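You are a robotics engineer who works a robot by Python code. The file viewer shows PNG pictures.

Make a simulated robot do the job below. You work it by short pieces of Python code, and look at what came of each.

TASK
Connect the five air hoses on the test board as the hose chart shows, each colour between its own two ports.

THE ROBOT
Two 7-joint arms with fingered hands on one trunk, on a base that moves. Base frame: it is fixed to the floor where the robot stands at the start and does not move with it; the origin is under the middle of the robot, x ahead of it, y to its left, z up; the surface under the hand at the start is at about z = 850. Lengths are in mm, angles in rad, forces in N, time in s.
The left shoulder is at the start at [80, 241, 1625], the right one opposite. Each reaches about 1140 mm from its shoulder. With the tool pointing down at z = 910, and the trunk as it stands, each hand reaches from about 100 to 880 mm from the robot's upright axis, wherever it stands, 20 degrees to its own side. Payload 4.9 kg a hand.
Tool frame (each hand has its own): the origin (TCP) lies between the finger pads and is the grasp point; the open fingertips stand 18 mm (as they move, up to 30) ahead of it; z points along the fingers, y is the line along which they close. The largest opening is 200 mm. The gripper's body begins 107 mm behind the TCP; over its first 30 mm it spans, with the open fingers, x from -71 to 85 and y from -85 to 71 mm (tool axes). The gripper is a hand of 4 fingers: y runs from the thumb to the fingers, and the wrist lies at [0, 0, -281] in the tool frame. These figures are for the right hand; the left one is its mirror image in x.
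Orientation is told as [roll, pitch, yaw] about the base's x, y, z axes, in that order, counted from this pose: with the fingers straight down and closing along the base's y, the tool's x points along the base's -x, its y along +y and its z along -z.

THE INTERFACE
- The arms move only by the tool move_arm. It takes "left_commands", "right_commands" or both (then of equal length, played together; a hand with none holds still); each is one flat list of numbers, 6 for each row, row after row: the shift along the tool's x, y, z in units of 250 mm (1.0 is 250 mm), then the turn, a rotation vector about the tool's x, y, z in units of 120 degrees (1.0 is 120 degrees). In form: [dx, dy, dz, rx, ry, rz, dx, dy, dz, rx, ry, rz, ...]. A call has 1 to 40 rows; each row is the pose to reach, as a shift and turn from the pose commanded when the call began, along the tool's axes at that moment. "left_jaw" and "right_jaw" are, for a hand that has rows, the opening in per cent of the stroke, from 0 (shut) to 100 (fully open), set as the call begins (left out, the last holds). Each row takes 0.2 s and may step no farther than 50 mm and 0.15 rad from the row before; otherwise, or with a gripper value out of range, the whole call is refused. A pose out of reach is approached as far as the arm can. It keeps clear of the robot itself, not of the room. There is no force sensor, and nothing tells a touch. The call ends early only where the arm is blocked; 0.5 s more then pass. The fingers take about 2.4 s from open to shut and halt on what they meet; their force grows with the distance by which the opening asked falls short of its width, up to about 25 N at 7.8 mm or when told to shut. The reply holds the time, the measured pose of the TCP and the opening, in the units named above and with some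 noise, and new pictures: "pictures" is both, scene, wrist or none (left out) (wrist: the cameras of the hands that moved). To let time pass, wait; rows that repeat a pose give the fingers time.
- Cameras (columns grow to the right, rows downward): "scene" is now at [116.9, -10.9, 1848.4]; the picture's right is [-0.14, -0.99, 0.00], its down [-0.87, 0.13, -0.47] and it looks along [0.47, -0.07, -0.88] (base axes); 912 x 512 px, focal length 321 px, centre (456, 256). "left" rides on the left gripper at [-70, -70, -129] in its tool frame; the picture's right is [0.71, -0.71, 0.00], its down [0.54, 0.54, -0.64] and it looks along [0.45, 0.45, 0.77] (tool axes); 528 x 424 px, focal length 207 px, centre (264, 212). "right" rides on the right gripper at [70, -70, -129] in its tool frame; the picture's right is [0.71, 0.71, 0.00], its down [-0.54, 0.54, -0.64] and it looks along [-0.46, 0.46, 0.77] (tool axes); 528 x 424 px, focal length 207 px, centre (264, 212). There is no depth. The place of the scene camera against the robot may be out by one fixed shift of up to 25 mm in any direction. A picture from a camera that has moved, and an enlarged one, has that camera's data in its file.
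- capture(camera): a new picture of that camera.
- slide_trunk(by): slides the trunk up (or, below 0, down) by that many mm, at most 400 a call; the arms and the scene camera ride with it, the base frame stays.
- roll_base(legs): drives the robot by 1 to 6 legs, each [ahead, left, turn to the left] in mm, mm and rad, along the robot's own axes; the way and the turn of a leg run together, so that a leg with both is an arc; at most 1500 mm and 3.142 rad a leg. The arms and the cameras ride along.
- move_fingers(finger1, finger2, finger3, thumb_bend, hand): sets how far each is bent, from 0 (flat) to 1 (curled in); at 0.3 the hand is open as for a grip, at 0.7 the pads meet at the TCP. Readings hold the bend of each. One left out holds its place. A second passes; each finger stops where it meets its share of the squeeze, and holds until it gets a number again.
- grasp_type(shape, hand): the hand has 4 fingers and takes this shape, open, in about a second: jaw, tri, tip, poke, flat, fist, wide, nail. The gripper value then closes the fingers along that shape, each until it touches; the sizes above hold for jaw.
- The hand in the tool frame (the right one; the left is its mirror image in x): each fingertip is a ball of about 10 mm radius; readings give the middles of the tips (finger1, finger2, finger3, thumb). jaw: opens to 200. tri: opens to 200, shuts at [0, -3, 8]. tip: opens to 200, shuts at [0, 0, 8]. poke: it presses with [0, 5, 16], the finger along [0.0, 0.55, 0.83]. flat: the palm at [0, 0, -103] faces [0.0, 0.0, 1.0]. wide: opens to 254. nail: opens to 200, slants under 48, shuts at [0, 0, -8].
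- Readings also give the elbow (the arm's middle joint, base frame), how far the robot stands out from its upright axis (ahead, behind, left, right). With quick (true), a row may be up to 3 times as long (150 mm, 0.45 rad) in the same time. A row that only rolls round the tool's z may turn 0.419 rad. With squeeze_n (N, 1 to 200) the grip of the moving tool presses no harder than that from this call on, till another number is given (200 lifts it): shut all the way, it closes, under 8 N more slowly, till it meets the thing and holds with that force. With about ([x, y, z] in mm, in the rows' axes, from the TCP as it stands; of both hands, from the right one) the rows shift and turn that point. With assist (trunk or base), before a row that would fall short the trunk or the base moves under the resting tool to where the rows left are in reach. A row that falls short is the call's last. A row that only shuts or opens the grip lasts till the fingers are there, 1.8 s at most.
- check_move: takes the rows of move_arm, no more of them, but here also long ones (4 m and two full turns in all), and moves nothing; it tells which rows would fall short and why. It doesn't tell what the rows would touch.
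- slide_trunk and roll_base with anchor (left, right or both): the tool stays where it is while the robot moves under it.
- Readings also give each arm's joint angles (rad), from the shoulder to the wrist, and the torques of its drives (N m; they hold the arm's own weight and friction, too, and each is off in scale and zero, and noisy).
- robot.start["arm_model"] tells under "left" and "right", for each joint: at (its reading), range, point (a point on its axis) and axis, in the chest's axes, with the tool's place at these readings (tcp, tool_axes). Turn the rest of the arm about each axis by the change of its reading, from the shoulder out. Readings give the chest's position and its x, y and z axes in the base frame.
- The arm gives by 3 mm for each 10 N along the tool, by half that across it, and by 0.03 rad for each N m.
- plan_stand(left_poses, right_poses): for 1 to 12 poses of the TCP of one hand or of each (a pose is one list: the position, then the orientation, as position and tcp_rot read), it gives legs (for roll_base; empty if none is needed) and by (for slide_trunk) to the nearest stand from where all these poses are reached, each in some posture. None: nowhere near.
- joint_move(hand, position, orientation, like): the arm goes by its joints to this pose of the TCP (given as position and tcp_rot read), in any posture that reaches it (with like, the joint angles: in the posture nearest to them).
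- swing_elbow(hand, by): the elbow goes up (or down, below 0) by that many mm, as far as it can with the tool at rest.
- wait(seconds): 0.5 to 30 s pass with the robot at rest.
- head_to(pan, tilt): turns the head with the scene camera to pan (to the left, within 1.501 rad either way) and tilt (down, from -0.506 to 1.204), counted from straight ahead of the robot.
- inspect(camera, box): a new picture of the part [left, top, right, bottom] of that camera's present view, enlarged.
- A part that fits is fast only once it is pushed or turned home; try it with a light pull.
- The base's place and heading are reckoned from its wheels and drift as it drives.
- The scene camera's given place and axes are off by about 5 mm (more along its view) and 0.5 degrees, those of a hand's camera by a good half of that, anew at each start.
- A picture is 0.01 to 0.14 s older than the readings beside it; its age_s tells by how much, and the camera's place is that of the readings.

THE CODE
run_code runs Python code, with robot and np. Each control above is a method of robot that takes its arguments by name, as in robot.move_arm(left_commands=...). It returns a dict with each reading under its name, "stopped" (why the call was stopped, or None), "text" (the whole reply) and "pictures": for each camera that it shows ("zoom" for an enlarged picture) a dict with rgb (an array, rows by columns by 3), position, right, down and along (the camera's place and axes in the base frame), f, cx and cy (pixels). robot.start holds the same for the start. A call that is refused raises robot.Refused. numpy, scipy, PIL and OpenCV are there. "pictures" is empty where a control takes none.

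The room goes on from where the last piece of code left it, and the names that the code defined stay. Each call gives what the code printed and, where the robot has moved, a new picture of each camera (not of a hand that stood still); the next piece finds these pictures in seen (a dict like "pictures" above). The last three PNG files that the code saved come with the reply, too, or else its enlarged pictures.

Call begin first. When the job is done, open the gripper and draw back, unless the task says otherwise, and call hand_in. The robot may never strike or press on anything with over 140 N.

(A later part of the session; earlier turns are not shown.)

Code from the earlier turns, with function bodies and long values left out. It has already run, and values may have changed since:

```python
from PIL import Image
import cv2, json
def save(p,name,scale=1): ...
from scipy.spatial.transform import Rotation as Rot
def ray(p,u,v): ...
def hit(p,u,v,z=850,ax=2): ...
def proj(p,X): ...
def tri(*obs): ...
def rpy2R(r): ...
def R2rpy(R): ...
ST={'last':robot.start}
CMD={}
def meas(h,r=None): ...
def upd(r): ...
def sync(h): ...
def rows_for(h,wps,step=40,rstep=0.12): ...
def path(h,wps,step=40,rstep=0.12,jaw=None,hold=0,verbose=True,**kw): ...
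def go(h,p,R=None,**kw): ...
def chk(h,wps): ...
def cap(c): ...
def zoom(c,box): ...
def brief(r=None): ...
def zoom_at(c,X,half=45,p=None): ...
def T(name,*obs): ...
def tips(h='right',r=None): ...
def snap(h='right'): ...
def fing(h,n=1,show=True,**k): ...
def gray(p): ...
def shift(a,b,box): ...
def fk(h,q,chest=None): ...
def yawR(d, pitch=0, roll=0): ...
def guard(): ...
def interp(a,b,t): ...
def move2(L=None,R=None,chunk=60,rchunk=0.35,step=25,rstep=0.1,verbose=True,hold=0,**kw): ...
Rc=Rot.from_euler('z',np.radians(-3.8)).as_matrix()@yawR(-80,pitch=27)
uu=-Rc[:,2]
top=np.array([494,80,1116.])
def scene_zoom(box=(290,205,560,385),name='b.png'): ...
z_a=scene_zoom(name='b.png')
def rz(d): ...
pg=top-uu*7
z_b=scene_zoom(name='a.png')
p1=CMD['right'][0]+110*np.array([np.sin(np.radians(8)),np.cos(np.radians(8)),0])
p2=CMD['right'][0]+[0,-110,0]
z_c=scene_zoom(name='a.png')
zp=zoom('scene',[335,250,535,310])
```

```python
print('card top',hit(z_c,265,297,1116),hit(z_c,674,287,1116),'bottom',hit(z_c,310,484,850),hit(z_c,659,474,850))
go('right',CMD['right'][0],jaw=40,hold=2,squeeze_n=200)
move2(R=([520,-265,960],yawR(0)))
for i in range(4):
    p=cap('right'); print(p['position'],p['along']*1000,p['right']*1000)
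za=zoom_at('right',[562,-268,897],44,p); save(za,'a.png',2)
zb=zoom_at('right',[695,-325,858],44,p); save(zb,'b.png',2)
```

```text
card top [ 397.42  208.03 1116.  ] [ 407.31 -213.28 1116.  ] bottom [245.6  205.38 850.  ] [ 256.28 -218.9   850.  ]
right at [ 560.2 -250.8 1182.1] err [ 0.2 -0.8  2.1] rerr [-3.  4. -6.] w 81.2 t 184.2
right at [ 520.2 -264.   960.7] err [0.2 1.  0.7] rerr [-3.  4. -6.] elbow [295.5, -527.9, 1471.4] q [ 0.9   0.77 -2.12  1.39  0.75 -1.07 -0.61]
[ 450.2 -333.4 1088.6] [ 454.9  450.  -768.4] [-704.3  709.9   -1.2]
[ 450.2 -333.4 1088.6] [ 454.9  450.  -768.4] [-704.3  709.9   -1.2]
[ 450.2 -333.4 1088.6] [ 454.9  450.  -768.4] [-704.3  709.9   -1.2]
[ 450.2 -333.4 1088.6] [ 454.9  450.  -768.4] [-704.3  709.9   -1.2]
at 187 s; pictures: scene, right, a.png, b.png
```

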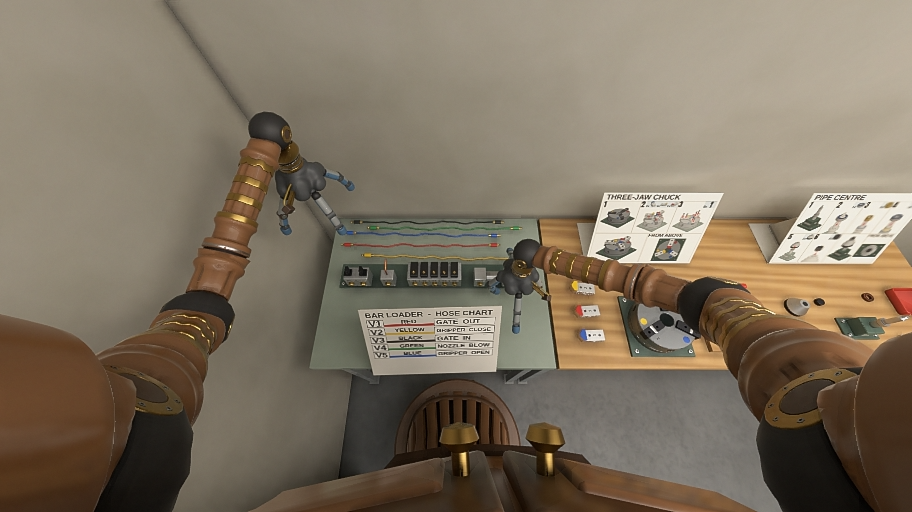

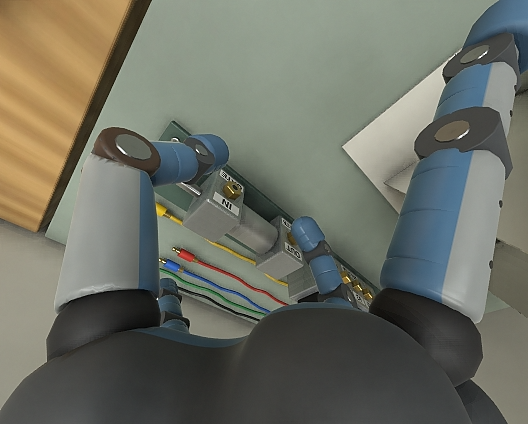

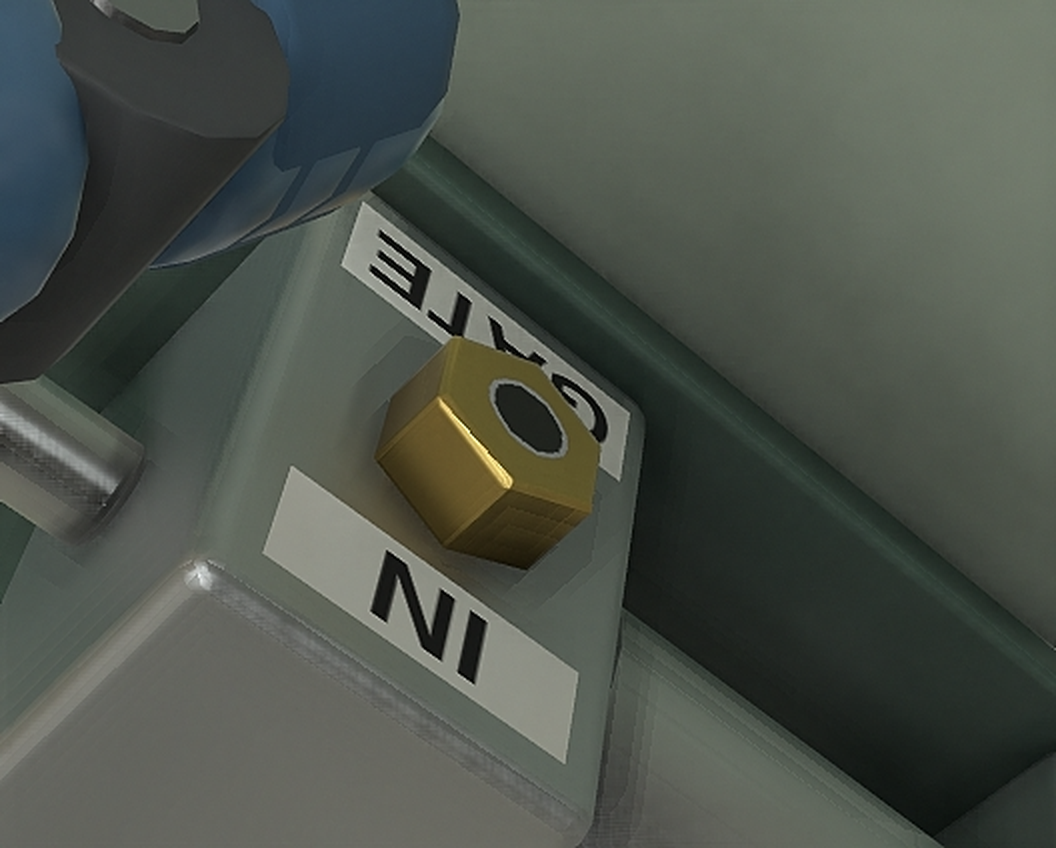

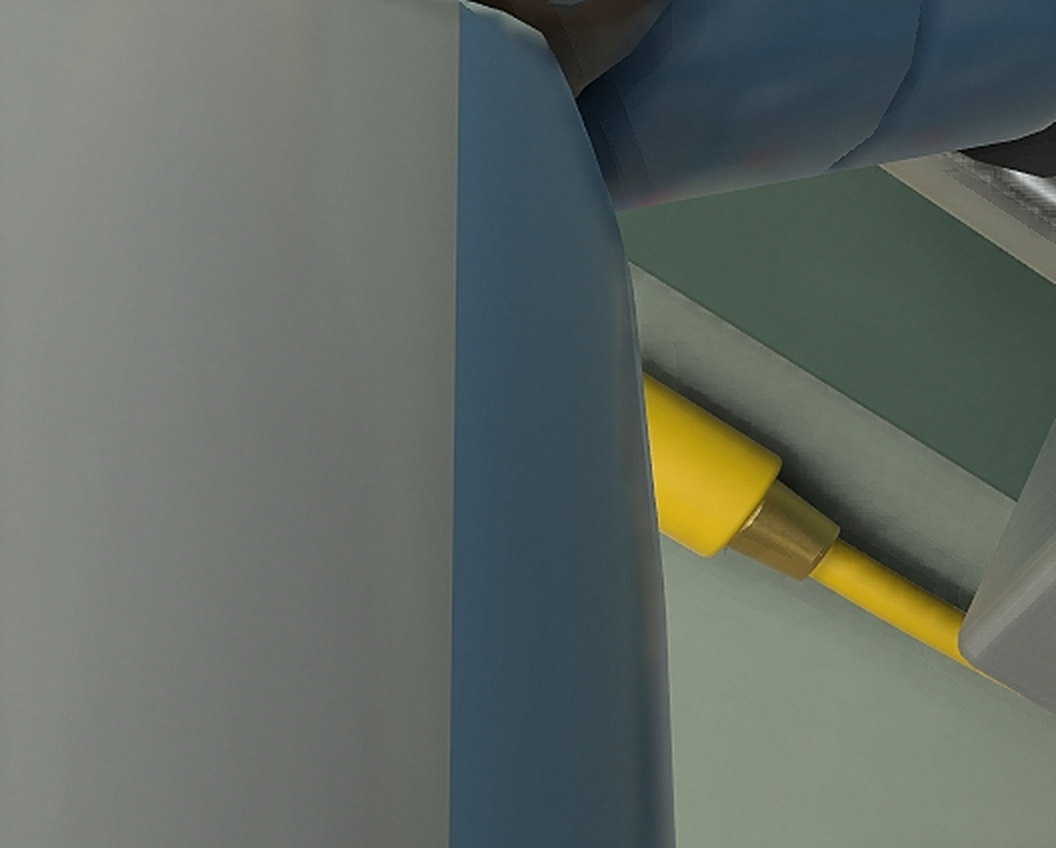

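```python
PTS={'OPEN':[562,318,900],'CLOSE':[562,277,900],'BLOW':[562,186,900],'V1':[562,86,898],'V2':[562,49.5,898],'V3':[562,13,898],'V4':[562,-23.5,898],'V5':[562,-60,898],'OUT':[562,-160,897],'IN':[562,-268,897]}
for i in range(5): PTS['b%d'%(i+1)]=[594,86-36.5*i,947.5]
PTS={k:np.array(v,float) for k,v in PTS.items()}
def rectify(p,X,e1,e2,half=14,res=0.2):
    n=int(2*half/res); g=(np.arange(n)+0.5)*res-half
    A,B=np.meshgrid(g,g); P=np.array(X)+A[...,None]*np.array(e1,float)+B[...,None]*np.array(e2,float)
    uv=proj(p,P).astype(np.float32)-0.5
    return cv2.remap(np.asarray(p['rgb']).astype(np.uint8),uv[...,0],uv[...,1],cv2.INTER_LINEAR),g
def detect(z,name,X,half=16):
    res=0.2
    port=not name.startswith('b')
    e1,e2=([0,-1,0],[0,0,-1]) if port else ([0,-1,0],[-1,0,0])
    im,g=rectify(z,X,e1,e2,half,res); f=im.astype(np.float32)
    yel=(f[...,0]+f[...,1])/2-f[...,2]; yel=yel/(f.mean(2)+25)
    k=int(7.5/res); yy,xx=np.mgrid[-k:k+1,-k:k+1]*res; rr=np.hypot(xx,yy)
    if port:
        t=(1/(1+np.exp(-(rr-4.0)/0.25))).astype(np.float32)
    else:
        t=(1/(1+np.exp((rr-3.4)/0.25))).astype(np.float32)
    m=cv2.matchTemplate(yel.astype(np.float32),t,cv2.TM_CCOEFF_NORMED,mask=(rr<(6.8 if port else 6.5)).astype(np.float32))
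    m=np.nan_to_num(m,nan=-1,posinf=-1,neginf=-1); m[m>1.01]=-1
    _,s,_,(i,j)=cv2.minMaxLoc(m)
    Xh=np.array(X)+g[i+k]*np.array(e1)+g[j+k]*np.array(e2)
    cv2.circle(im,(i+k,j+k),int((4 if port else 3.4)/res),(255,0,0),1)
    return proj(z,Xh),s,im
def campose(p): return np.array(p['position'],float),np.array([p['right'],p['down'],p['along']],float).T
OBS={'left':[],'right':[]}
def observe(h,names=None,smin=0.85):
    p=cap(h); out=[]; th=[]
    for n,X in PTS.items():
        if names and n not in names: continue
        d=X-p['position']; dep=d@p['along']
        if dep<50 or np.linalg.norm(d)>430: continue
        u,v=proj(p,X)
        if not(15<u<513 and 10<v<310): continue
        if not n.startswith('b') and d[0]/np.linalg.norm(d)<0.2: continue
        # reuse a zoom if it holds the point
        z=None
        for zz in th:
            a,b=proj(zz,X)
            if 90<a<438 and 90<b<334: z=zz;break
        if z is None: z=zoom_at(h,X,44,p); th.append(z)
        uv,s,im=detect(z,n,X)
        if s>smin:
            out.append(dict(n=n,ray=np.array([(uv[0]-z['cx'])/z['f'],(uv[1]-z['cy'])/z['f']]),cam=campose(p),tcp=meas(h),cmd=CMD[h],s=s,im=im,view=len(set(o['view'] for o in OBS[h]))))
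    OBS[h]+=out
    print(h,[(o['n'],round(o['s'],2)) for o in out])
    return out
go('right',CMD['right'][0]+[30,0,90],jaw=100,hold=8)
for P,Rr in [([570,-280,1030],yawR(0)),([570,-180,1030],yawR(-45)),([570,-100,1040],yawR(0)),([570,0,1040],yawR(-45)),([570,0,1040],yawR(-90))]:
    move2(R=(P,Rr),hold=2,verbose=False); observe('right')
def sheet(obs,name):
    ims=[cv2.putText(o['im'].copy(),o['n'],(2,14),0,0.5,(255,255,255),1) for o in obs]
    while len(ims)%7: ims.append(np.zeros_like(ims[0]))
    Image.fromarray(np.vstack([np.hstack(ims[i:i+7]) for i in range(0,len(ims),7)])).save(name)
sheet(OBS['right'],'a.png')
```

```text
right at [ 549.3 -266.2 1050. ] err [-0.7 -1.2  0. ] rerr [-3.  2. -6.] w 199.2 t 188.9
right [('b4', 0.87)]
right [('V4', 0.86), ('V5', 0.86), ('OUT', 0.86), ('IN', 0.85), ('b4', 0.88), ('b5', 0.89)]
right [('b1', 0.87), ('b2', 0.89), ('b3', 0.88), ('b4', 0.89), ('b5', 0.89)]
right [('BLOW', 0.87), ('V1', 0.87), ('V2', 0.87), ('V3', 0.88), ('V4', 0.86), ('V5', 0.86), ('OUT', 0.85), ('b1', 0.9), ('b2', 0.89), ('b3', 0.9), ('b4', 0.9), ('b5', 0.9)]
right [('V1', 0.87), ('V2', 0.87), ('V3', 0.87), ('b1', 0.89), ('b2', 0.88), ('b3', 0.89), ('b4', 0.89), ('b5', 0.9)]
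at 199 s; pictures: scene, right, a.png
```

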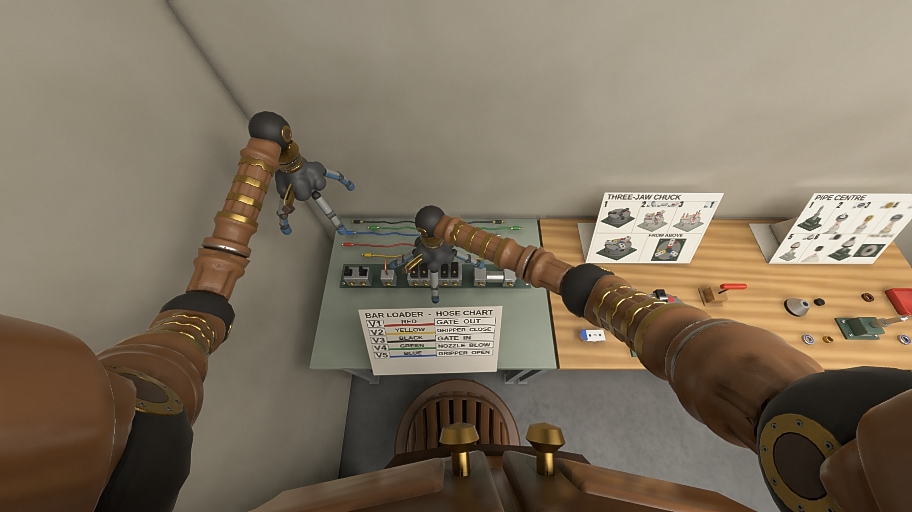

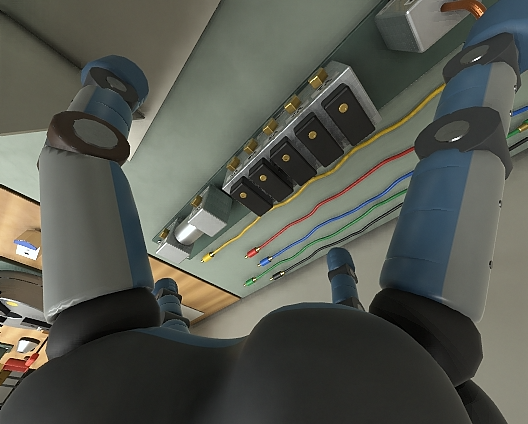

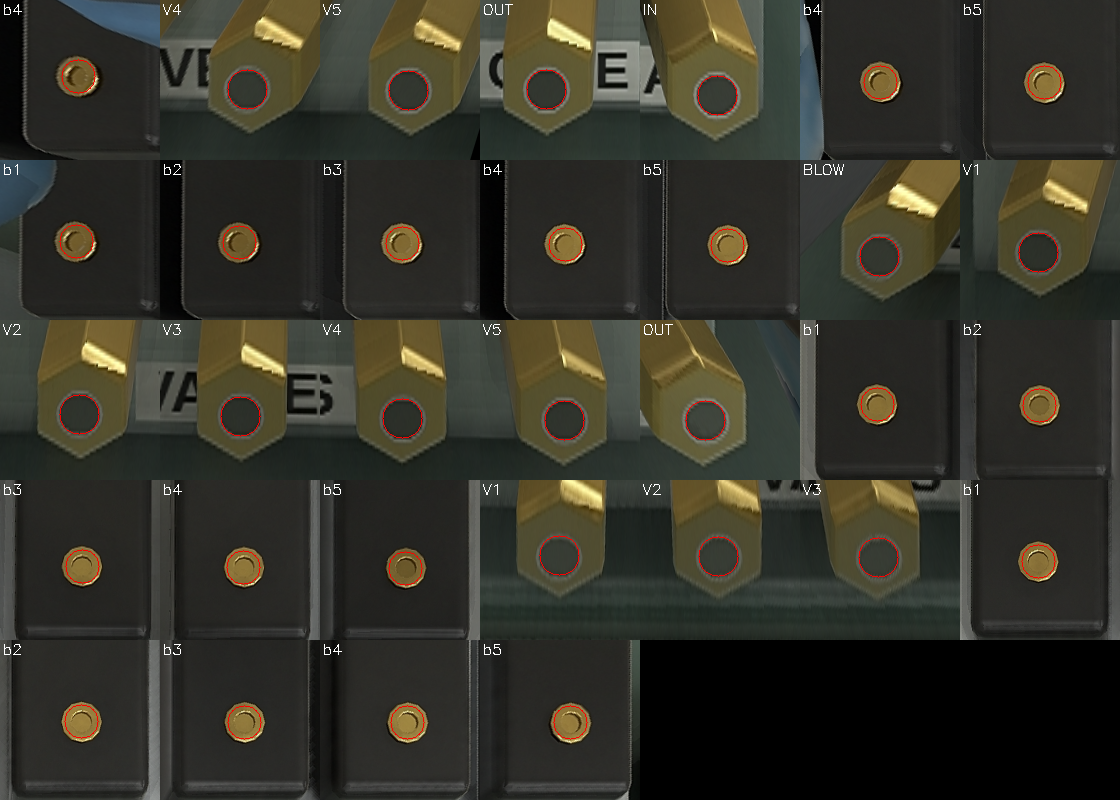

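```python
def detect(z,name,X,half=16):
    res=0.2
    port=not name.startswith('b')
    e1,e2=([0,-1,0],[0,0,-1]) if port else ([0,-1,0],[-1,0,0])
    im,g=rectify(z,X,e1,e2,half,res); f=im.astype(np.float32)
    yel=(f[...,0]+f[...,1])/2-f[...,2]; yel=yel/(f.mean(2)+25)
    k=int(7.5/res); yy,xx=np.mgrid[-k:k+1,-k:k+1]*res; rr=np.hypot(xx,yy)
    t=(1/(1+np.exp(-(rr-4.5)/0.25))) if port else (1/(1+np.exp((rr-4.0)/0.25)))
    m=cv2.matchTemplate(yel.astype(np.float32),t.astype(np.float32),cv2.TM_CCOEFF_NORMED,mask=(rr<(6.8 if port else 6.5)).astype(np.float32))
    m=np.nan_to_num(m,nan=-1,posinf=-1,neginf=-1); m[m>1.01]=-1
    _,s,_,(i,j)=cv2.minMaxLoc(m)
    Xh=np.array(X)+g[i+k]*np.array(e1)+g[j+k]*np.array(e2)
    cv2.circle(im,(i+k,j+k),int((4.5 if port else 4)/res),(255,0,0),1)
    return proj(z,Xh),s,im
n0=len(OBS['right'])
for P,Rr in [([620,30,1040],yawR(-45,pitch=-22)),([570,40,1050],yawR(-10,roll=20)),([570,130,1040],yawR(-10)),([570,-30,1050],yawR(-70,roll=-15)),([640,-60,1040],yawR(90)),([600,-130,1030],yawR(30)),([600,-170,1020],yawR(-30,pitch=-20)),([560,-250,1000],yawR(-10)),([560,-270,990],yawR(-70))]:
    move2(R=(P,Rr),hold=2,verbose=False); observe('right')
from scipy.optimize import least_squares
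CAL={'left':np.zeros(6),'right':np.zeros(6)}
def bundle(hs,src='cam',perview=0.6,verbose=True):
    obs=[(h,o) for h in hs for o in OBS[h]]
    names=sorted(set(o['n'] for h,o in obs)); views=sorted(set((h,o['view']) for h,o in obs))
    def unpack(x):
        cal={h:x[6*i:6*i+6] for i,h in enumerate(hs)}; k=6*len(hs)
        P={n:x[k+3*i:k+3*i+3] for i,n in enumerate(names)}; k+=3*len(names)
        V={v:x[k+6*i:k+6*i+6] for i,v in enumerate(views)}
        return cal,P,V
    def res(x):
        cal,P,V=unpack(x); out=[]; cc={}
        for h,o in obs:
            key=(h,o['view'])
            if key not in cc:
                c,A=o['cam']; v=V[key]
                cc[key]=(c+A@cal[h][:3]+v[:3],Rot.from_rotvec(v[3:]/1000).as_matrix()@A@Rot.from_rotvec(cal[h][3:]/1000).as_matrix())
            c,A=cc[key]; d=A.T@(P[o['n']]-c)
            out+=list((d[:2]-o['ray']*d[2])/0.2)
        for h in hs: out+=list(cal[h][:3]/3)+list(cal[h][3:]/5)
        for v in views: out+=list(V[v][:3]/perview)+list(V[v][3:]/1.5)
        for n in names: out+=list((P[n]-PTS[n])/20)
        return np.array(out)
    x0=np.concatenate([np.zeros(6*len(hs))]+[PTS[n] for n in names]+[np.zeros(6*len(views))])
    s=least_squares(res,x0,loss='soft_l1'); cal,P,V=unpack(s.x)
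    if verbose:
        print('rms mm',np.sqrt(np.mean((s.fun[:2*len(obs)]*0.2)**2)),cal)
        for n in names: print(n,P[n],sum(o['n']==n for h,o in obs))
        for v in views: print(v,V[v])
    return cal,P,V
cal,P,V=bundle(['right'])
seenv=set()
for o in OBS['right']:
    if o['view'] in seenv: continue
    seenv.add(o['view']); c,A=o['cam']
    print(o['view'],'cam in tool(meas)',o['tcp'][1].T@(c-o['tcp'][0]),'meas-cmd',o['tcp'][0]-o['cmd'][0])
```

```text
right [('BLOW', 0.97), ('V1', 0.98), ('V2', 0.98), ('V3', 0.98), ('V4', 0.98), ('V5', 0.98), ('OUT', 0.97), ('b1', 0.98), ('b2', 0.97), ('b3', 0.97), ('b4', 0.97), ('b5', 0.97)]
right [('V1', 0.93), ('V2', 0.95), ('V3', 0.96), ('V4', 0.96), ('V5', 0.96), ('b1', 0.97), ('b2', 0.98), ('b3', 0.98), ('b4', 0.98)]
right [('CLOSE', 0.9), ('BLOW', 0.94), ('V1', 0.96), ('V2', 0.96), ('V3', 0.97), ('V4', 0.96), ('V5', 0.96), ('b1', 0.98), ('b2', 0.98), ('b3', 0.98), ('b5', 0.97)]
right [('V1', 0.97), ('V2', 0.98), ('V3', 0.98), ('V4', 0.97), ('V5', 0.96), ('OUT', 0.94), ('b1', 0.98), ('b2', 0.98), ('b3', 0.98), ('b4', 0.98), ('b5', 0.97)]
right [('b1', 0.97), ('b2', 0.97), ('b3', 0.97), ('b4', 0.96), ('b5', 0.98)]
right [('b1', 0.94), ('b2', 0.95), ('b3', 0.96), ('b4', 0.97), ('b5', 0.97)]
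right [('V4', 0.98), ('V5', 0.98), ('OUT', 0.98), ('IN', 0.98), ('b4', 0.95), ('b5', 0.96)]
right [('V4', 0.91), ('V5', 0.93), ('OUT', 0.97), ('IN', 0.97), ('b4', 0.93), ('b5', 0.94)]
right [('OUT', 0.98), ('IN', 0.98)]
rms mm 0.04887353288136159 {'right': array([-0.16,  0.45, -1.54,  0.08,  1.13, -4.16])}
BLOW [561.76 187.41 896.36] 3
CLOSE [560.72 277.5  900.05] 1
IN [ 562.3  -267.21  895.75] 4
OUT [ 562.35 -157.2   895.55] 7
V1 [561.98  86.59 895.87] 6
V2 [562.19  49.74 895.45] 6
V3 [562.22  12.7  895.47] 6
V4 [562.15 -24.29 895.69] 8
V5 [562.21 -61.25 895.64] 8
b1 [592.62  86.66 949.16] 9
b2 [592.67  49.7  949.1 ] 9
b3 [592.65  12.69 949.14] 9
b4 [592.66 -24.3  949.14] 12
b5 [592.7  -61.31 949.18] 11
('right', 0) [-0.22  0.06  0.    0.09  0.28  0.48]
('right', 1) [ 0.83  0.22 -0.61  0.37 -0.46 -0.45]
('right', 2) [ 0.18  0.55  0.19  0.3  -0.35  0.56]
('right', 3) [ 0.22  0.08  0.61 -0.03 -0.89  0.17]
('right', 4) [ 0.03  0.   -0.38  0.27 -0.1  -0.96]
('right', 5) [-0.67  0.21 -0.01 -0.24  0.55  0.18]
('right', 6) [ 0.14  0.17  0.22  0.15 -0.25 -0.  ]
('right', 7) [-0.46 -0.26 -0.69 -0.69  1.19  0.42]
('right', 8) [ 0.37 -0.4   0.6   0.02 -0.35  0.19]
('right', 9) [ 0.01  0.17 -0.12 -0.16 -0.1  -0.42]
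('right', 10) [ 0.2  -0.31  0.18  0.64 -0.27 -0.49]
('right', 11) [-0.15 -0.93  0.09 -0.95  0.31 -0.63]
('right', 12) [-0.2  -0.21  0.29  0.11 -0.24  0.38]
('right', 13) [-0.19  0.29 -0.62  0.24  0.54  0.33]
0 cam in tool(meas) [  67.7   -70.9  -130.12] meas-cmd [-1.1 -1.8 -1.1]
1 cam in tool(meas) [  69.01  -69.79 -128.85] meas-cmd [ 0.8 -1.8  0.7]
2 cam in tool(meas) [  70.8   -70.62 -127.94] meas-cmd [ 3.2 -0.3  0.9]
3 cam in tool(meas) [  69.76  -70.57 -129.08] meas-cmd [ 1.8 -1.  -2.4]
4 cam in tool(meas) [  68.77  -68.82 -128.18] meas-cmd [0.8 0.1 0.2]
5 cam in tool(meas) [  68.15  -69.43 -127.25] meas-cmd [ 1.4 -0.9  0.9]
6 cam in tool(meas) [  68.41  -70.62 -128.25] meas-cmd [1.  0.6 0.1]
7 cam in tool(meas) [  69.51  -68.7  -130.43] meas-cmd [ 2.1 -2.  -1.2]
8 cam in tool(meas) [  69.86  -71.53 -128.21] meas-cmd [ 3.6  0.2 -2.1]
9 cam in tool(meas) [  69.3  -70.8 -128.9] meas-cmd [ 0.6 -0.9 -0.7]
10 cam in tool(meas) [  70.73  -69.86 -128.85] meas-cmd [2.  0.7 0. ]
11 cam in tool(meas) [  70.12  -68.63 -128.39] meas-cmd [ 1.3 -1.1  0.5]
12 cam in tool(meas) [  67.76  -69.31 -127.12] meas-cmd [-0.8 -0.6  2.5]
13 cam in tool(meas) [  68.75  -70.75 -130.39] meas-cmd [ 2.  -0.4 -0.3]
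at 224 s; pictures: scene, right, 313_zoom.png, 314_zoom.png, 315_zoom.png
```

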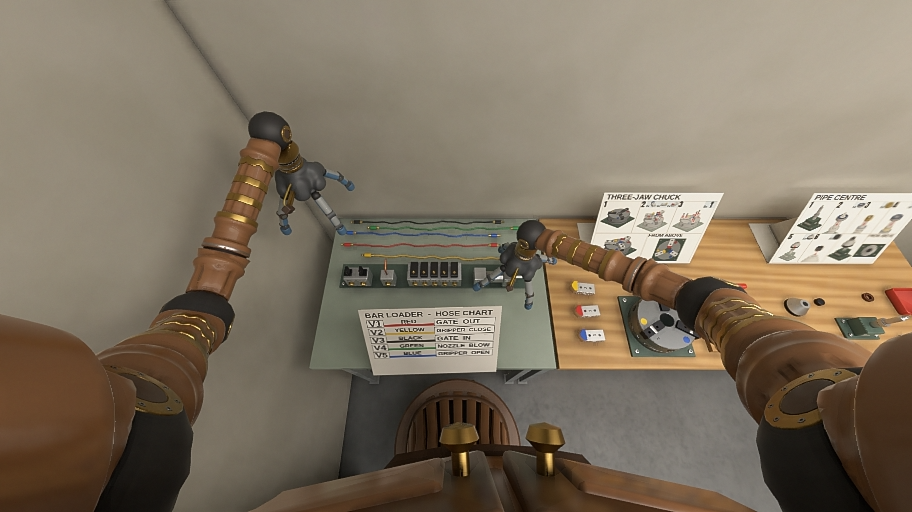

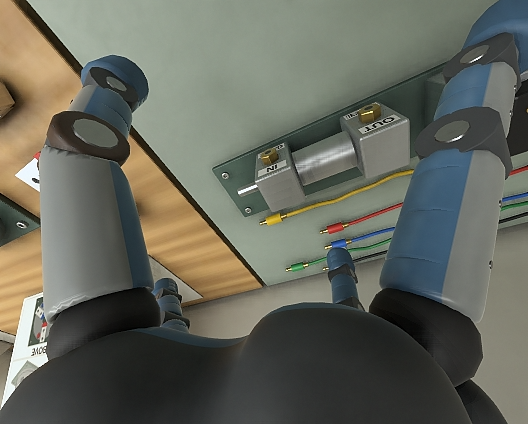

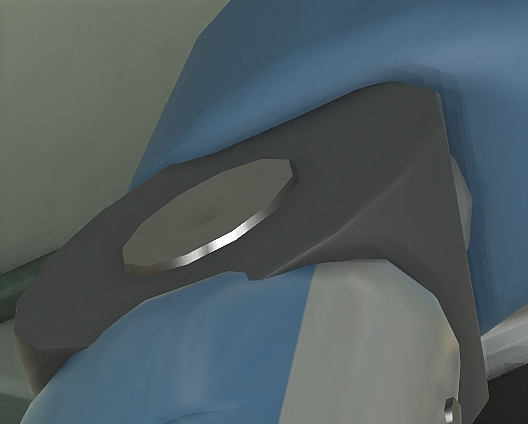

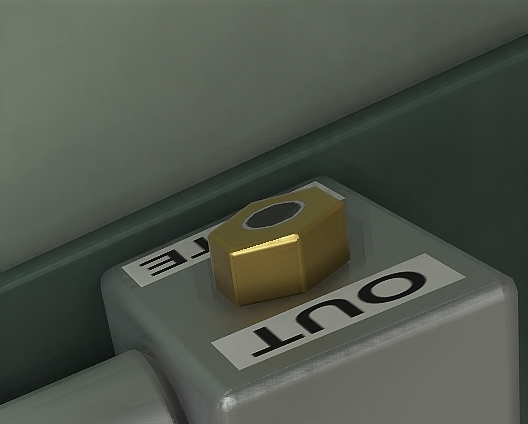

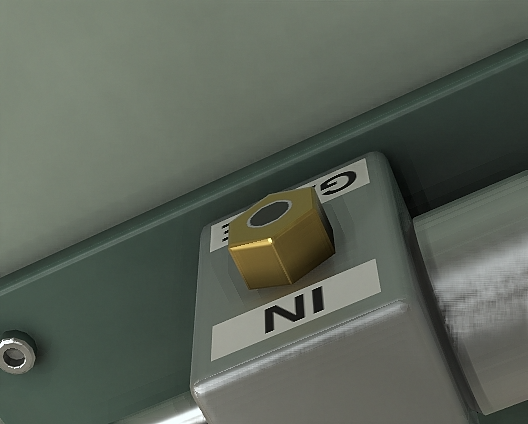

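```python
for n in P: 
    if n!='CLOSE': PTS[n]=P[n].copy()
PTS['CLOSE']=np.array([562.2,279,895.6]); PTS['OPEN']=np.array([562.2,321,895.6])
move2(R=([600,-300,1060],yawR(-90)))
upd(robot.grasp_type(shape='tip',hand='left')); upd(robot.wait(seconds=1)); tips('left')
for Pp,Rr in [([620,320,1120],yawR(-135)),([570,320,1030],yawR(-170)),([570,290,1030],yawR(-130)),([570,240,1030],yawR(-90)),([620,220,1040],yawR(-135,pitch=-22)),([570,140,1040],yawR(-175)),([570,80,1050],yawR(-160,roll=-20)),([570,20,1040],yawR(-100,roll=15)),([620,20,1040],yawR(-140,pitch=-20)),([640,60,1040],yawR(0))]:
    move2(L=(Pp,Rr),hold=2,verbose=False); observe('left',smin=0.88)
sheet(OBS['left'],'a.png')
cal,P,V=bundle(['right','left'])
```

```text
right at [ 602.5 -300.4 1061.3] err [ 2.5 -0.4  1.3] rerr [ 5.  1. -2.] elbow [290.8, -545.9, 1482.0] q [ 0.95  0.78 -1.85  1.47  0.78 -1.3   0.75]
tip 200.1 [0.0, 0.3, 0.0, 0.3] [[-144.7, -0.3, -12.0], [-0.1, 110.1, 8.1], [145.3, 0.5, -12.0], [0.0, -110.1, 8.2]]
left []
left [('OPEN', 0.96), ('CLOSE', 0.95), ('b1', 0.93)]
left [('OPEN', 0.95), ('CLOSE', 0.95), ('BLOW', 0.96)]
left [('b1', 0.97)]
left [('OPEN', 0.96), ('CLOSE', 0.97), ('BLOW', 0.98), ('V1', 0.97), ('V2', 0.97), ('b1', 0.95)]
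left [('CLOSE', 0.95), ('BLOW', 0.94), ('V1', 0.91), ('V2', 0.91), ('V3', 0.89), ('b1', 0.97), ('b2', 0.97), ('b3', 0.96), ('b4', 0.96), ('b5', 0.96)]
left [('V1', 0.96), ('V2', 0.96), ('V3', 0.95), ('V4', 0.93), ('V5', 0.91), ('b1', 0.98), ('b2', 0.97), ('b3', 0.97), ('b4', 0.96), ('b5', 0.96)]
left [('b1', 0.97), ('b2', 0.98), ('b3', 0.98), ('b4', 0.98), ('b5', 0.98)]
left [('BLOW', 0.96), ('V1', 0.97), ('V2', 0.98), ('V3', 0.98), ('V4', 0.98), ('V5', 0.98), ('b1', 0.98), ('b2', 0.98), ('b3', 0.98), ('b4', 0.97), ('b5', 0.98)]
left [('b1', 0.98), ('b2', 0.98), ('b3', 0.94)]
rms mm 0.05193399381410621 {'right': array([ 0.05,  0.72, -1.94, -0.09,  0.68, -3.91]), 'left': array([-1.82,  2.84, -2.55,  2.26, -2.27, -2.45])}
BLOW [562.04 188.08 896.06] 7
CLOSE [562.   281.26 896.13] 5
IN [ 562.15 -267.09  896.23] 4
OPEN [561.99 325.18 896.17] 3
OUT [ 562.25 -157.09  896.02] 7
V1 [562.11  86.9  895.92] 10
V2 [562.22  49.91 895.8 ] 10
V3 [562.19  12.87 895.94] 9
V4 [562.12 -24.14 896.12] 10
V5 [562.16 -61.12 896.09] 10
b1 [592.66  86.89 949.48] 17
b2 [592.72  49.88 949.47] 14
b3 [592.65  12.84 949.55] 14
b4 [592.62 -24.17 949.58] 16
b5 [592.63 -61.19 949.65] 15
('left', 0) [-0.62  0.12 -0.02 -0.15  1.01  0.46]
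('left', 1) [ 0.16  0.04 -0.    0.11 -0.26 -0.01]
('left', 2) [ 0.12 -0.06  0.07 -0.12 -0.2   0.03]
('left', 3) [-0.21 -0.08  0.76 -0.24  0.2  -1.42]
('left', 4) [ 0.02 -0.07 -1.09  0.04  0.39  0.69]
('left', 5) [ 0.4   0.28 -0.77  1.7  -0.09  0.53]
('left', 6) [ 0.4  -0.83  0.61  0.06 -0.8  -1.62]
('left', 7) [ 0.16 -0.04 -0.38  0.06  0.07  0.26]
('left', 8) [-0.19 -0.28  0.27 -0.31  0.45  0.04]
('right', 0) [-0.26  0.07 -0.    0.08  0.33  0.57]
('right', 1) [ 0.73  0.21 -0.62  0.39 -0.42 -0.42]
('right', 2) [ 0.2   0.61  0.16  0.23 -0.35  0.57]
('right', 3) [ 0.16  0.11  0.63 -0.04 -0.92  0.21]
('right', 4) [-0.11  0.09 -0.28  0.42 -0.1  -1.11]
('right', 5) [-0.58  0.24  0.04 -0.43  0.34  0.27]
('right', 6) [ 0.2   0.37  0.18  0.19 -0.39  0.08]
('right', 7) [-0.47 -0.18 -0.54 -0.46  0.96  0.36]
('right', 8) [ 0.22 -0.45  0.73  0.05 -0.36  0.17]
('right', 9) [ 0.02  0.3  -0.13 -0.22 -0.13 -0.83]
('right', 10) [ 0.21 -0.21  0.15  0.51 -0.28 -0.61]
('right', 11) [-0.08 -0.96  0.12 -0.99  0.21 -0.56]
('right', 12) [-0.25 -0.18  0.28  0.1  -0.18  0.43]
('right', 13) [-0.32  0.3  -0.64  0.25  0.72  0.35]
at 267 s; pictures: scene, right, left, a.png
```

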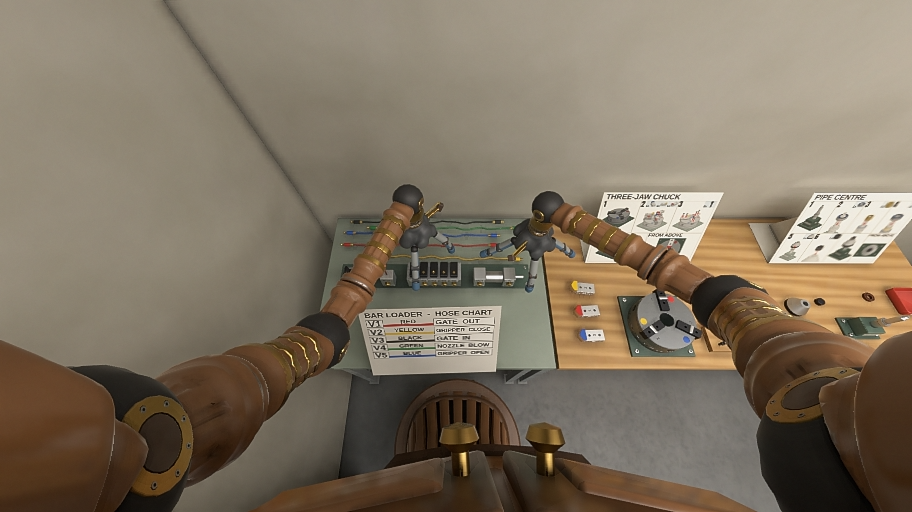

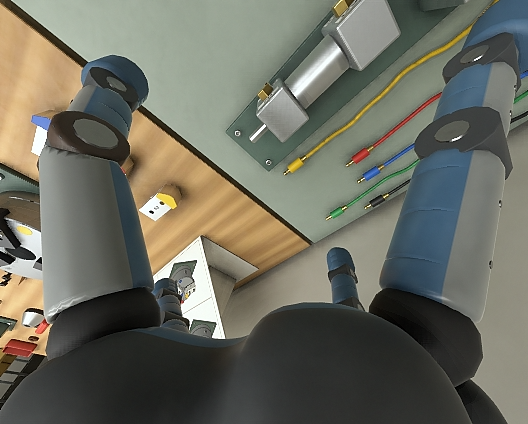

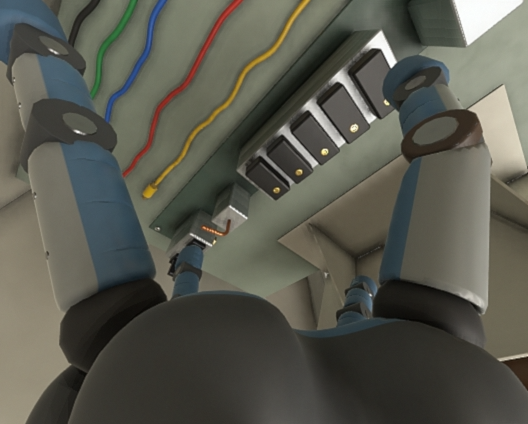

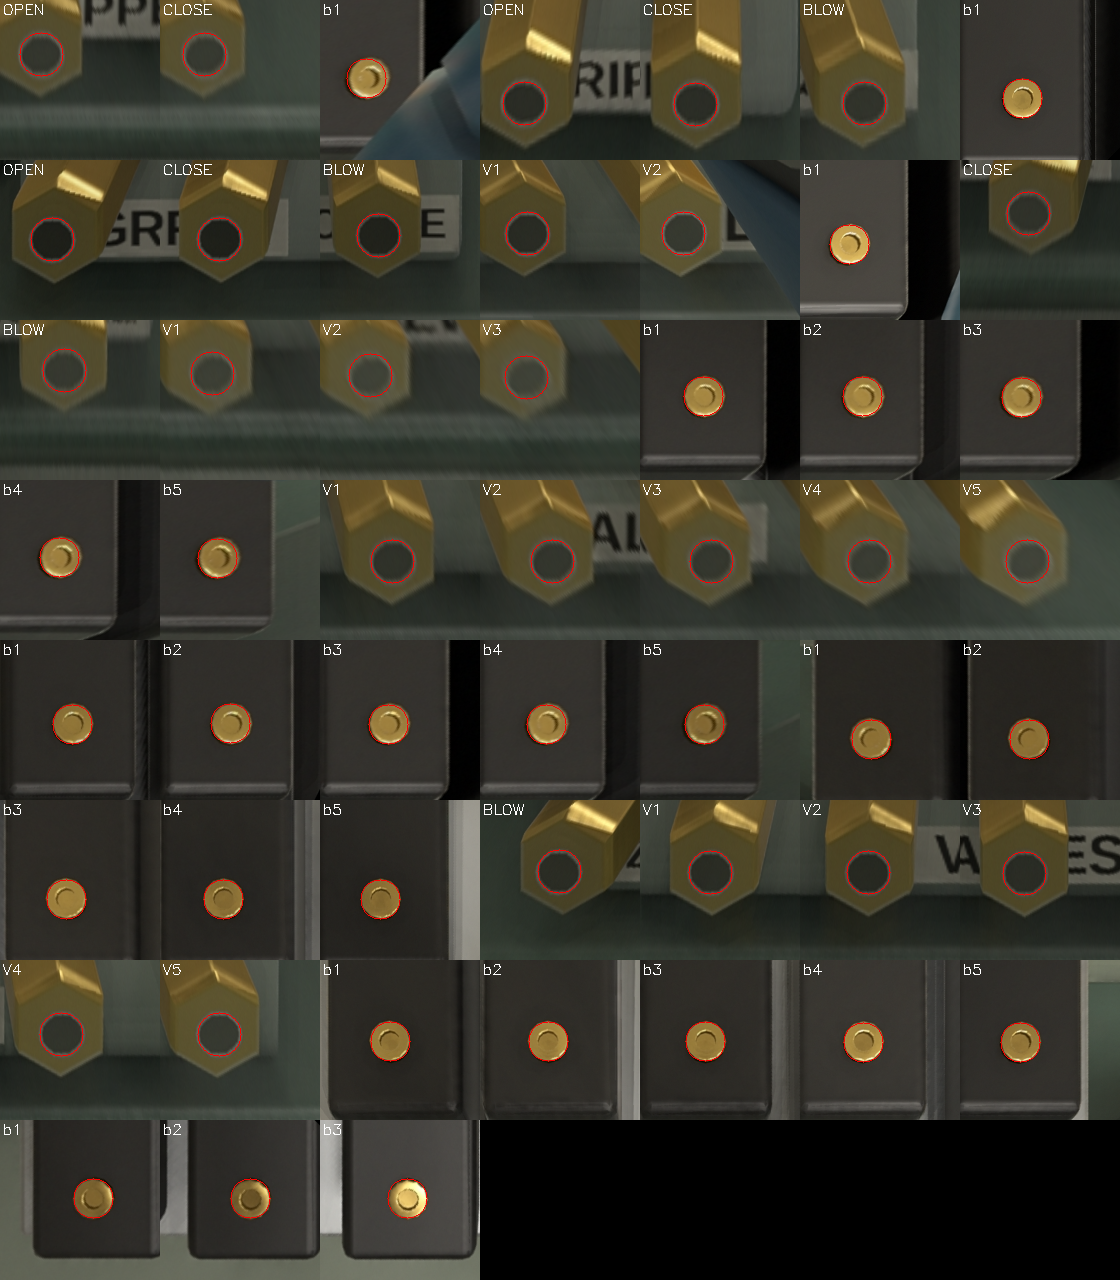

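```python
CAL.update(cal)
for n in P: PTS[n]=P[n].copy()
for n in PTS:
    if not n.startswith('b'): PTS[n][0]=562.15; PTS[n][2]=896.0
def fix(p,h):
    c,A=campose(p); q=dict(p); c=c+A@CAL[h][:3]; A=A@Rot.from_rotvec(CAL[h][3:]/1000).as_matrix()
    q['position']=c; q['right'],q['down'],q['along']=A.T; return q
def capf(h): return fix(cap(h),h)
def zoomf(h,X,half=44,p=None):
    p=p or capf(h); return fix(zoom_at(h,X,half,p),h)
def topview(z,X,half=45,res=0.15,grid=True,e1=(0,-1,0),e2=(-1,0,0)):
    im,g=rectify(z,X,e1,e2,half,res); im=im.copy()
    if grid:
        for t in range(-int(half//10)*10,int(half)+1,10):
            k=int((t+half)/res)
            for s_ in range(-int(half//10)*10,int(half)+1,10):
                cv2.drawMarker(im,(k,int((s_+half)/res)),(255,255,255) if (t or s_) else (255,0,255),cv2.MARKER_CROSS,7,1)
    return im
move2(L=([670,250,1040],yawR(-90)),R=([680,-320,1040],yawR(-90)),hold=2)
YL=np.array([706,290,857.5]); YR=np.array([692,-320,857.5])
zl1=zoomf('left',YL); zr1=zoomf('right',YR)
r=upd(robot.slide_trunk(by=-100,anchor='both')); sync('left'); sync('right'); guard()
move2(L=([705,290,940],yawR(-90)),R=([692,-322,940],yawR(-90)),hold=2)
zl2=zoomf('left',YL); zr2=zoomf('right',YR)
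Image.fromarray(np.vstack([np.hstack([topview(zl1,YL),topview(zr1,YR)]),np.hstack([topview(zl2,YL),topview(zr2,YR)])])).save('a.png')
```

```text
left at [ 669.   250.2 1041.1] err [-1.   0.2  1.1] rerr [ 4. -1. -3.] elbow [260.3, 291.4, 1412.0] q [ 0.78  0.46 -1.01  1.18  0.38 -1.44  0.13]
right at [ 681.2 -320.8 1039.9] err [ 1.2 -0.8 -0.1] rerr [ 4.  2. -1.] elbow [345.9, -502.3, 1493.7] q [ 0.74  0.82 -1.69  1.15  0.88 -1.2   0.59]
left at [702.7 294.1 942. ] err [-2.3  4.1  2. ] rerr [ -2.  25. -23.] elbow [309.3, 303.6, 1346.2] q [ 0.68  0.58 -0.95  0.97  0.48 -1.39  0.05]
right at [ 692.2 -322.4  940.2] err [ 0.2 -0.4  0.2] rerr [-5.  0. -0.] elbow [356.1, -497.9, 1399.7] q [ 0.7   0.83 -1.67  1.11  0.9  -1.19  0.58]
at 279 s; pictures: scene, right, left, a.png
```

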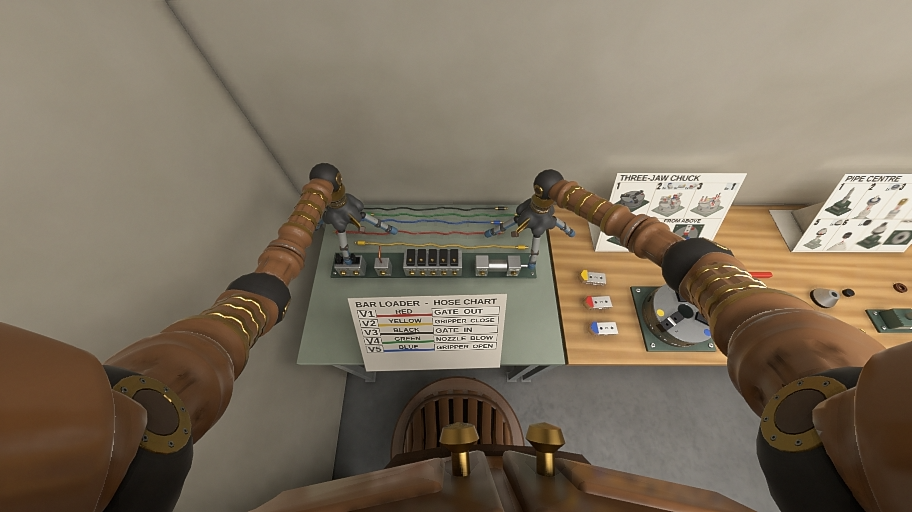

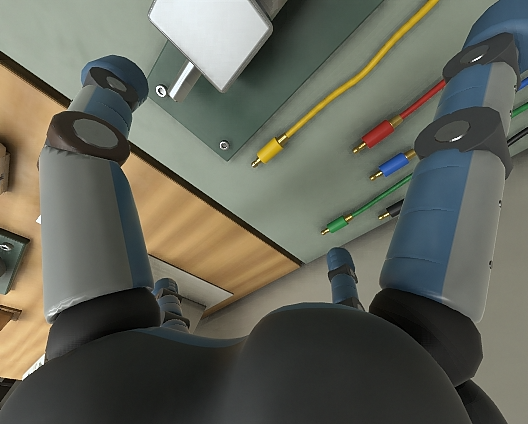

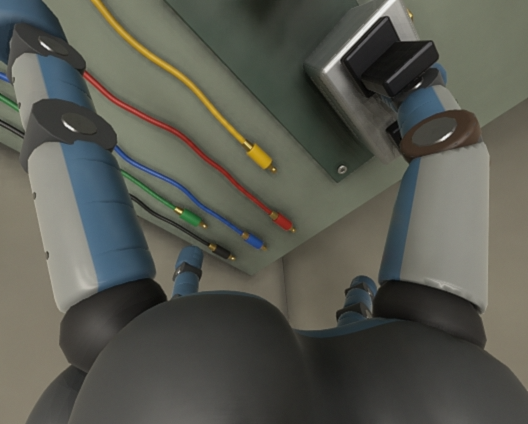

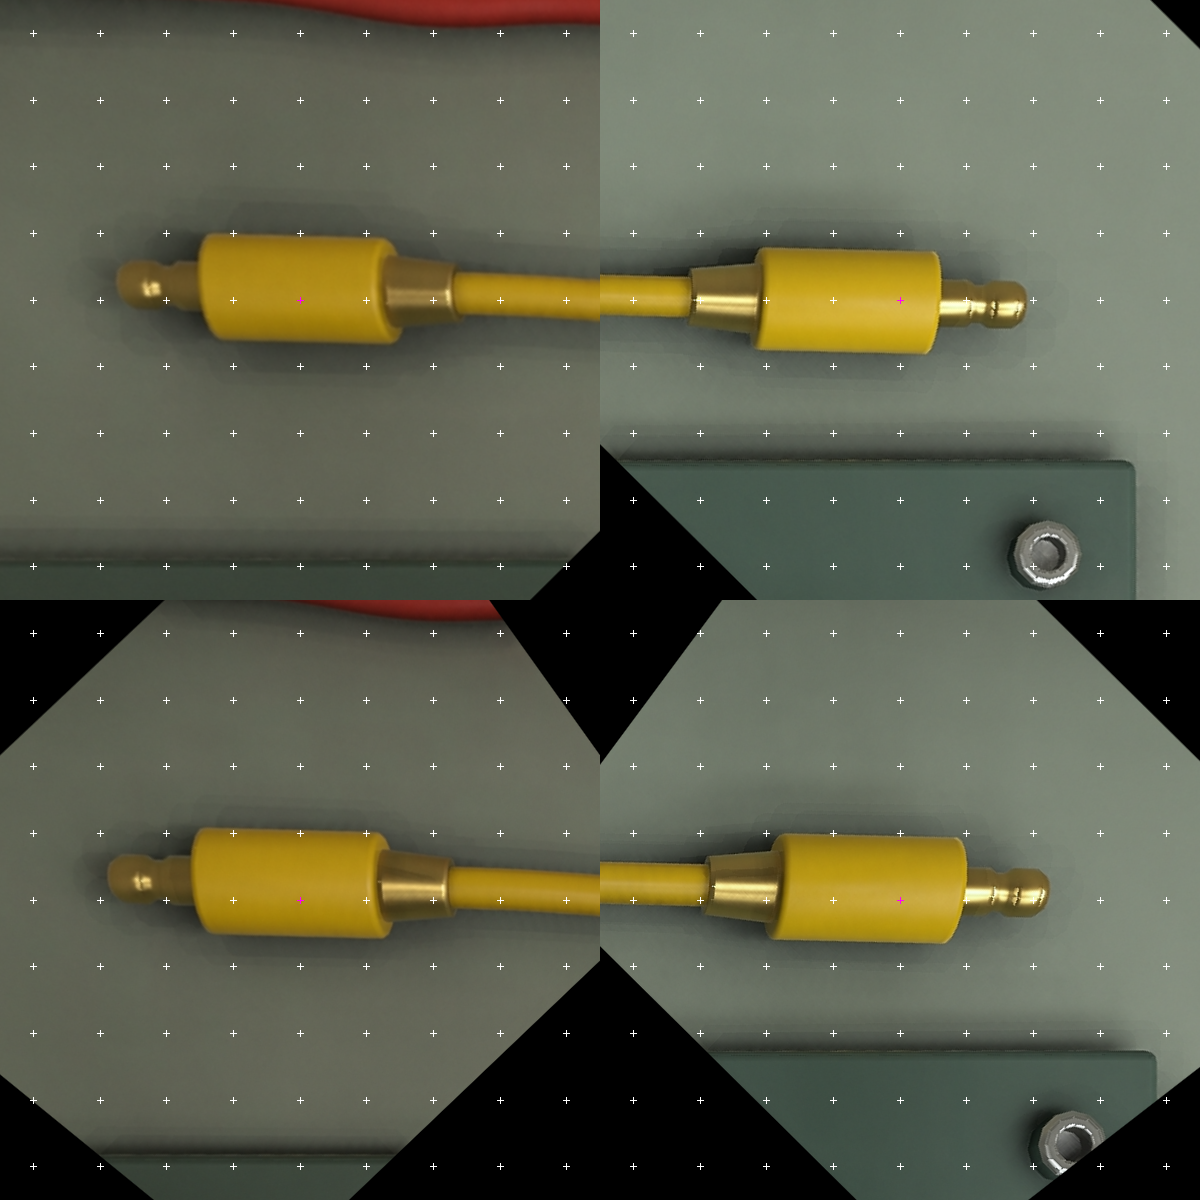

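```python
tips('left'); brief()
move2(L=([707,290,1020],yawR(-90)),step=15)
move2(L=([707,290,1020],None),R=([692,-322,1020],None),hold=10,left_jaw=18,right_jaw=18); tips('left'); tips('right'); brief()
print(ST['last']['text'])
```

```text
tip 199.6 [0.0, 0.3, 0.0, 0.3] [[-144.7, -0.3, -12.0], [-0.1, 110.1, 8.1], [145.3, 0.5, -12.0], [-0.4, -108.6, 8.8]]
left_elbow [309.3, 303.6, 1346.2]; right_elbow [356.1, -497.9, 1399.7]; stands out [824.0, 300.0, 532.0, 509.0]; robot x, y, heading [1.9, -81.1, 0.001]; chest position [5.0, -78.6, 1704.3]; 
left at [ 708.3  289.9 1019. ] err [ 1.3 -0.1 -1. ] rerr [-5.  1.  4.] elbow [288.6, 315.5, 1338.9] q [ 0.77  0.56 -0.96  1.22  0.46 -1.57  0.11]
left at [ 708.4  289.8 1018.6] err [ 1.4 -0.2 -1.4] rerr [-3.  4.  4.] elbow [293.3, 318.8, 1339.8] q [ 0.77  0.57 -0.96  1.22  0.46 -1.57  0.11]
right at [ 693.1 -323.9 1019.2] err [ 1.1 -1.9 -0.8] rerr [-5.  0. -1.] elbow [350.7, -535.5, 1419.1] q [ 0.79  0.89 -1.67  1.34  0.91 -1.35  0.66]
tip 35.6 [0.0, 0.63, 0.0, 0.63] [[-145.7, 0.4, -14.1], [0.8, 27.0, 8.0], [145.4, -0.9, -12.7], [0.0, -28.1, 7.5]]
tip 35.8 [0.0, 0.63, 0.0, 0.63] [[143.3, -0.4, -11.8], [0.0, 27.7, 7.8], [-146.2, -0.1, -13.7], [0.1, -28.2, 7.9]]
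left_elbow [293.3, 318.8, 1339.8]; right_elbow [350.7, -535.5, 1419.1]; stands out [789.0, 300.0, 529.0, 549.0]; robot x, y, heading [1.8, -81.2, 0.001]; chest position [8.1, -78.6, 1704.4]; 
clock: 285.6
left_position: [708.4, 289.8, 1018.6]
left_tcp_rot: [-0.004, -0.003, -1.567]
left_gripper_width: 35.6
left_shape: tip
left_bend: [0.0, 0.63, 0.0, 0.63]
left_fingertips: [[-145.7, 0.4, -14.1], [0.8, 27.0, 8.0], [145.4, -0.9, -12.7], [0.0, -28.1, 7.5]]
left_joint angles: [0.766, 0.567, -0.958, 1.22, 0.459, -1.569, 0.113]
left_joint torques: [-1.02, 27.26, 7.94, 9.11, -0.1, -0.24, 0.2]
left_elbow: [293.3, 318.8, 1339.8]
right_position: [693.1, -323.9, 1019.2]
right_tcp_rot: [0.0, -0.005, -1.572]
right_gripper_width: 35.8
right_shape: tip
right_bend: [0.0, 0.63, 0.0, 0.63]
right_fingertips: [[143.3, -0.4, -11.8], [0.0, 27.7, 7.8], [-146.2, -0.1, -13.7], [0.1, -28.2, 7.9]]
right_joint angles: [0.792, 0.888, -1.669, 1.335, 0.908, -1.346, 0.656]
right_joint torques: [0.51, 28.06, 7.5, 11.5, 0.08, 0.09, -0.22]
right_elbow: [350.7, -535.5, 1419.1]
left joints allow a turn about the tool's z of: [3.491, -3.142]
right joints allow a turn about the tool's z of: [2.618, -3.84]
trunk travel left (down, up): [-723.0, 117.0]
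robot x, y, heading: [1.8, -81.2, 0.001]
stands out: [789.0, 300.0, 529.0, 549.0]
chest position: [8.1, -78.6, 1704.4]
chest axes: [[1.0, -0.0009, -0.0047], [0.0009, 1.0, -0.0001], [0.0047, 0.0001, 1.0]]
head pan, tilt: [-0.002, 1.101]
at 286 s; pictures: scene, right, left
```

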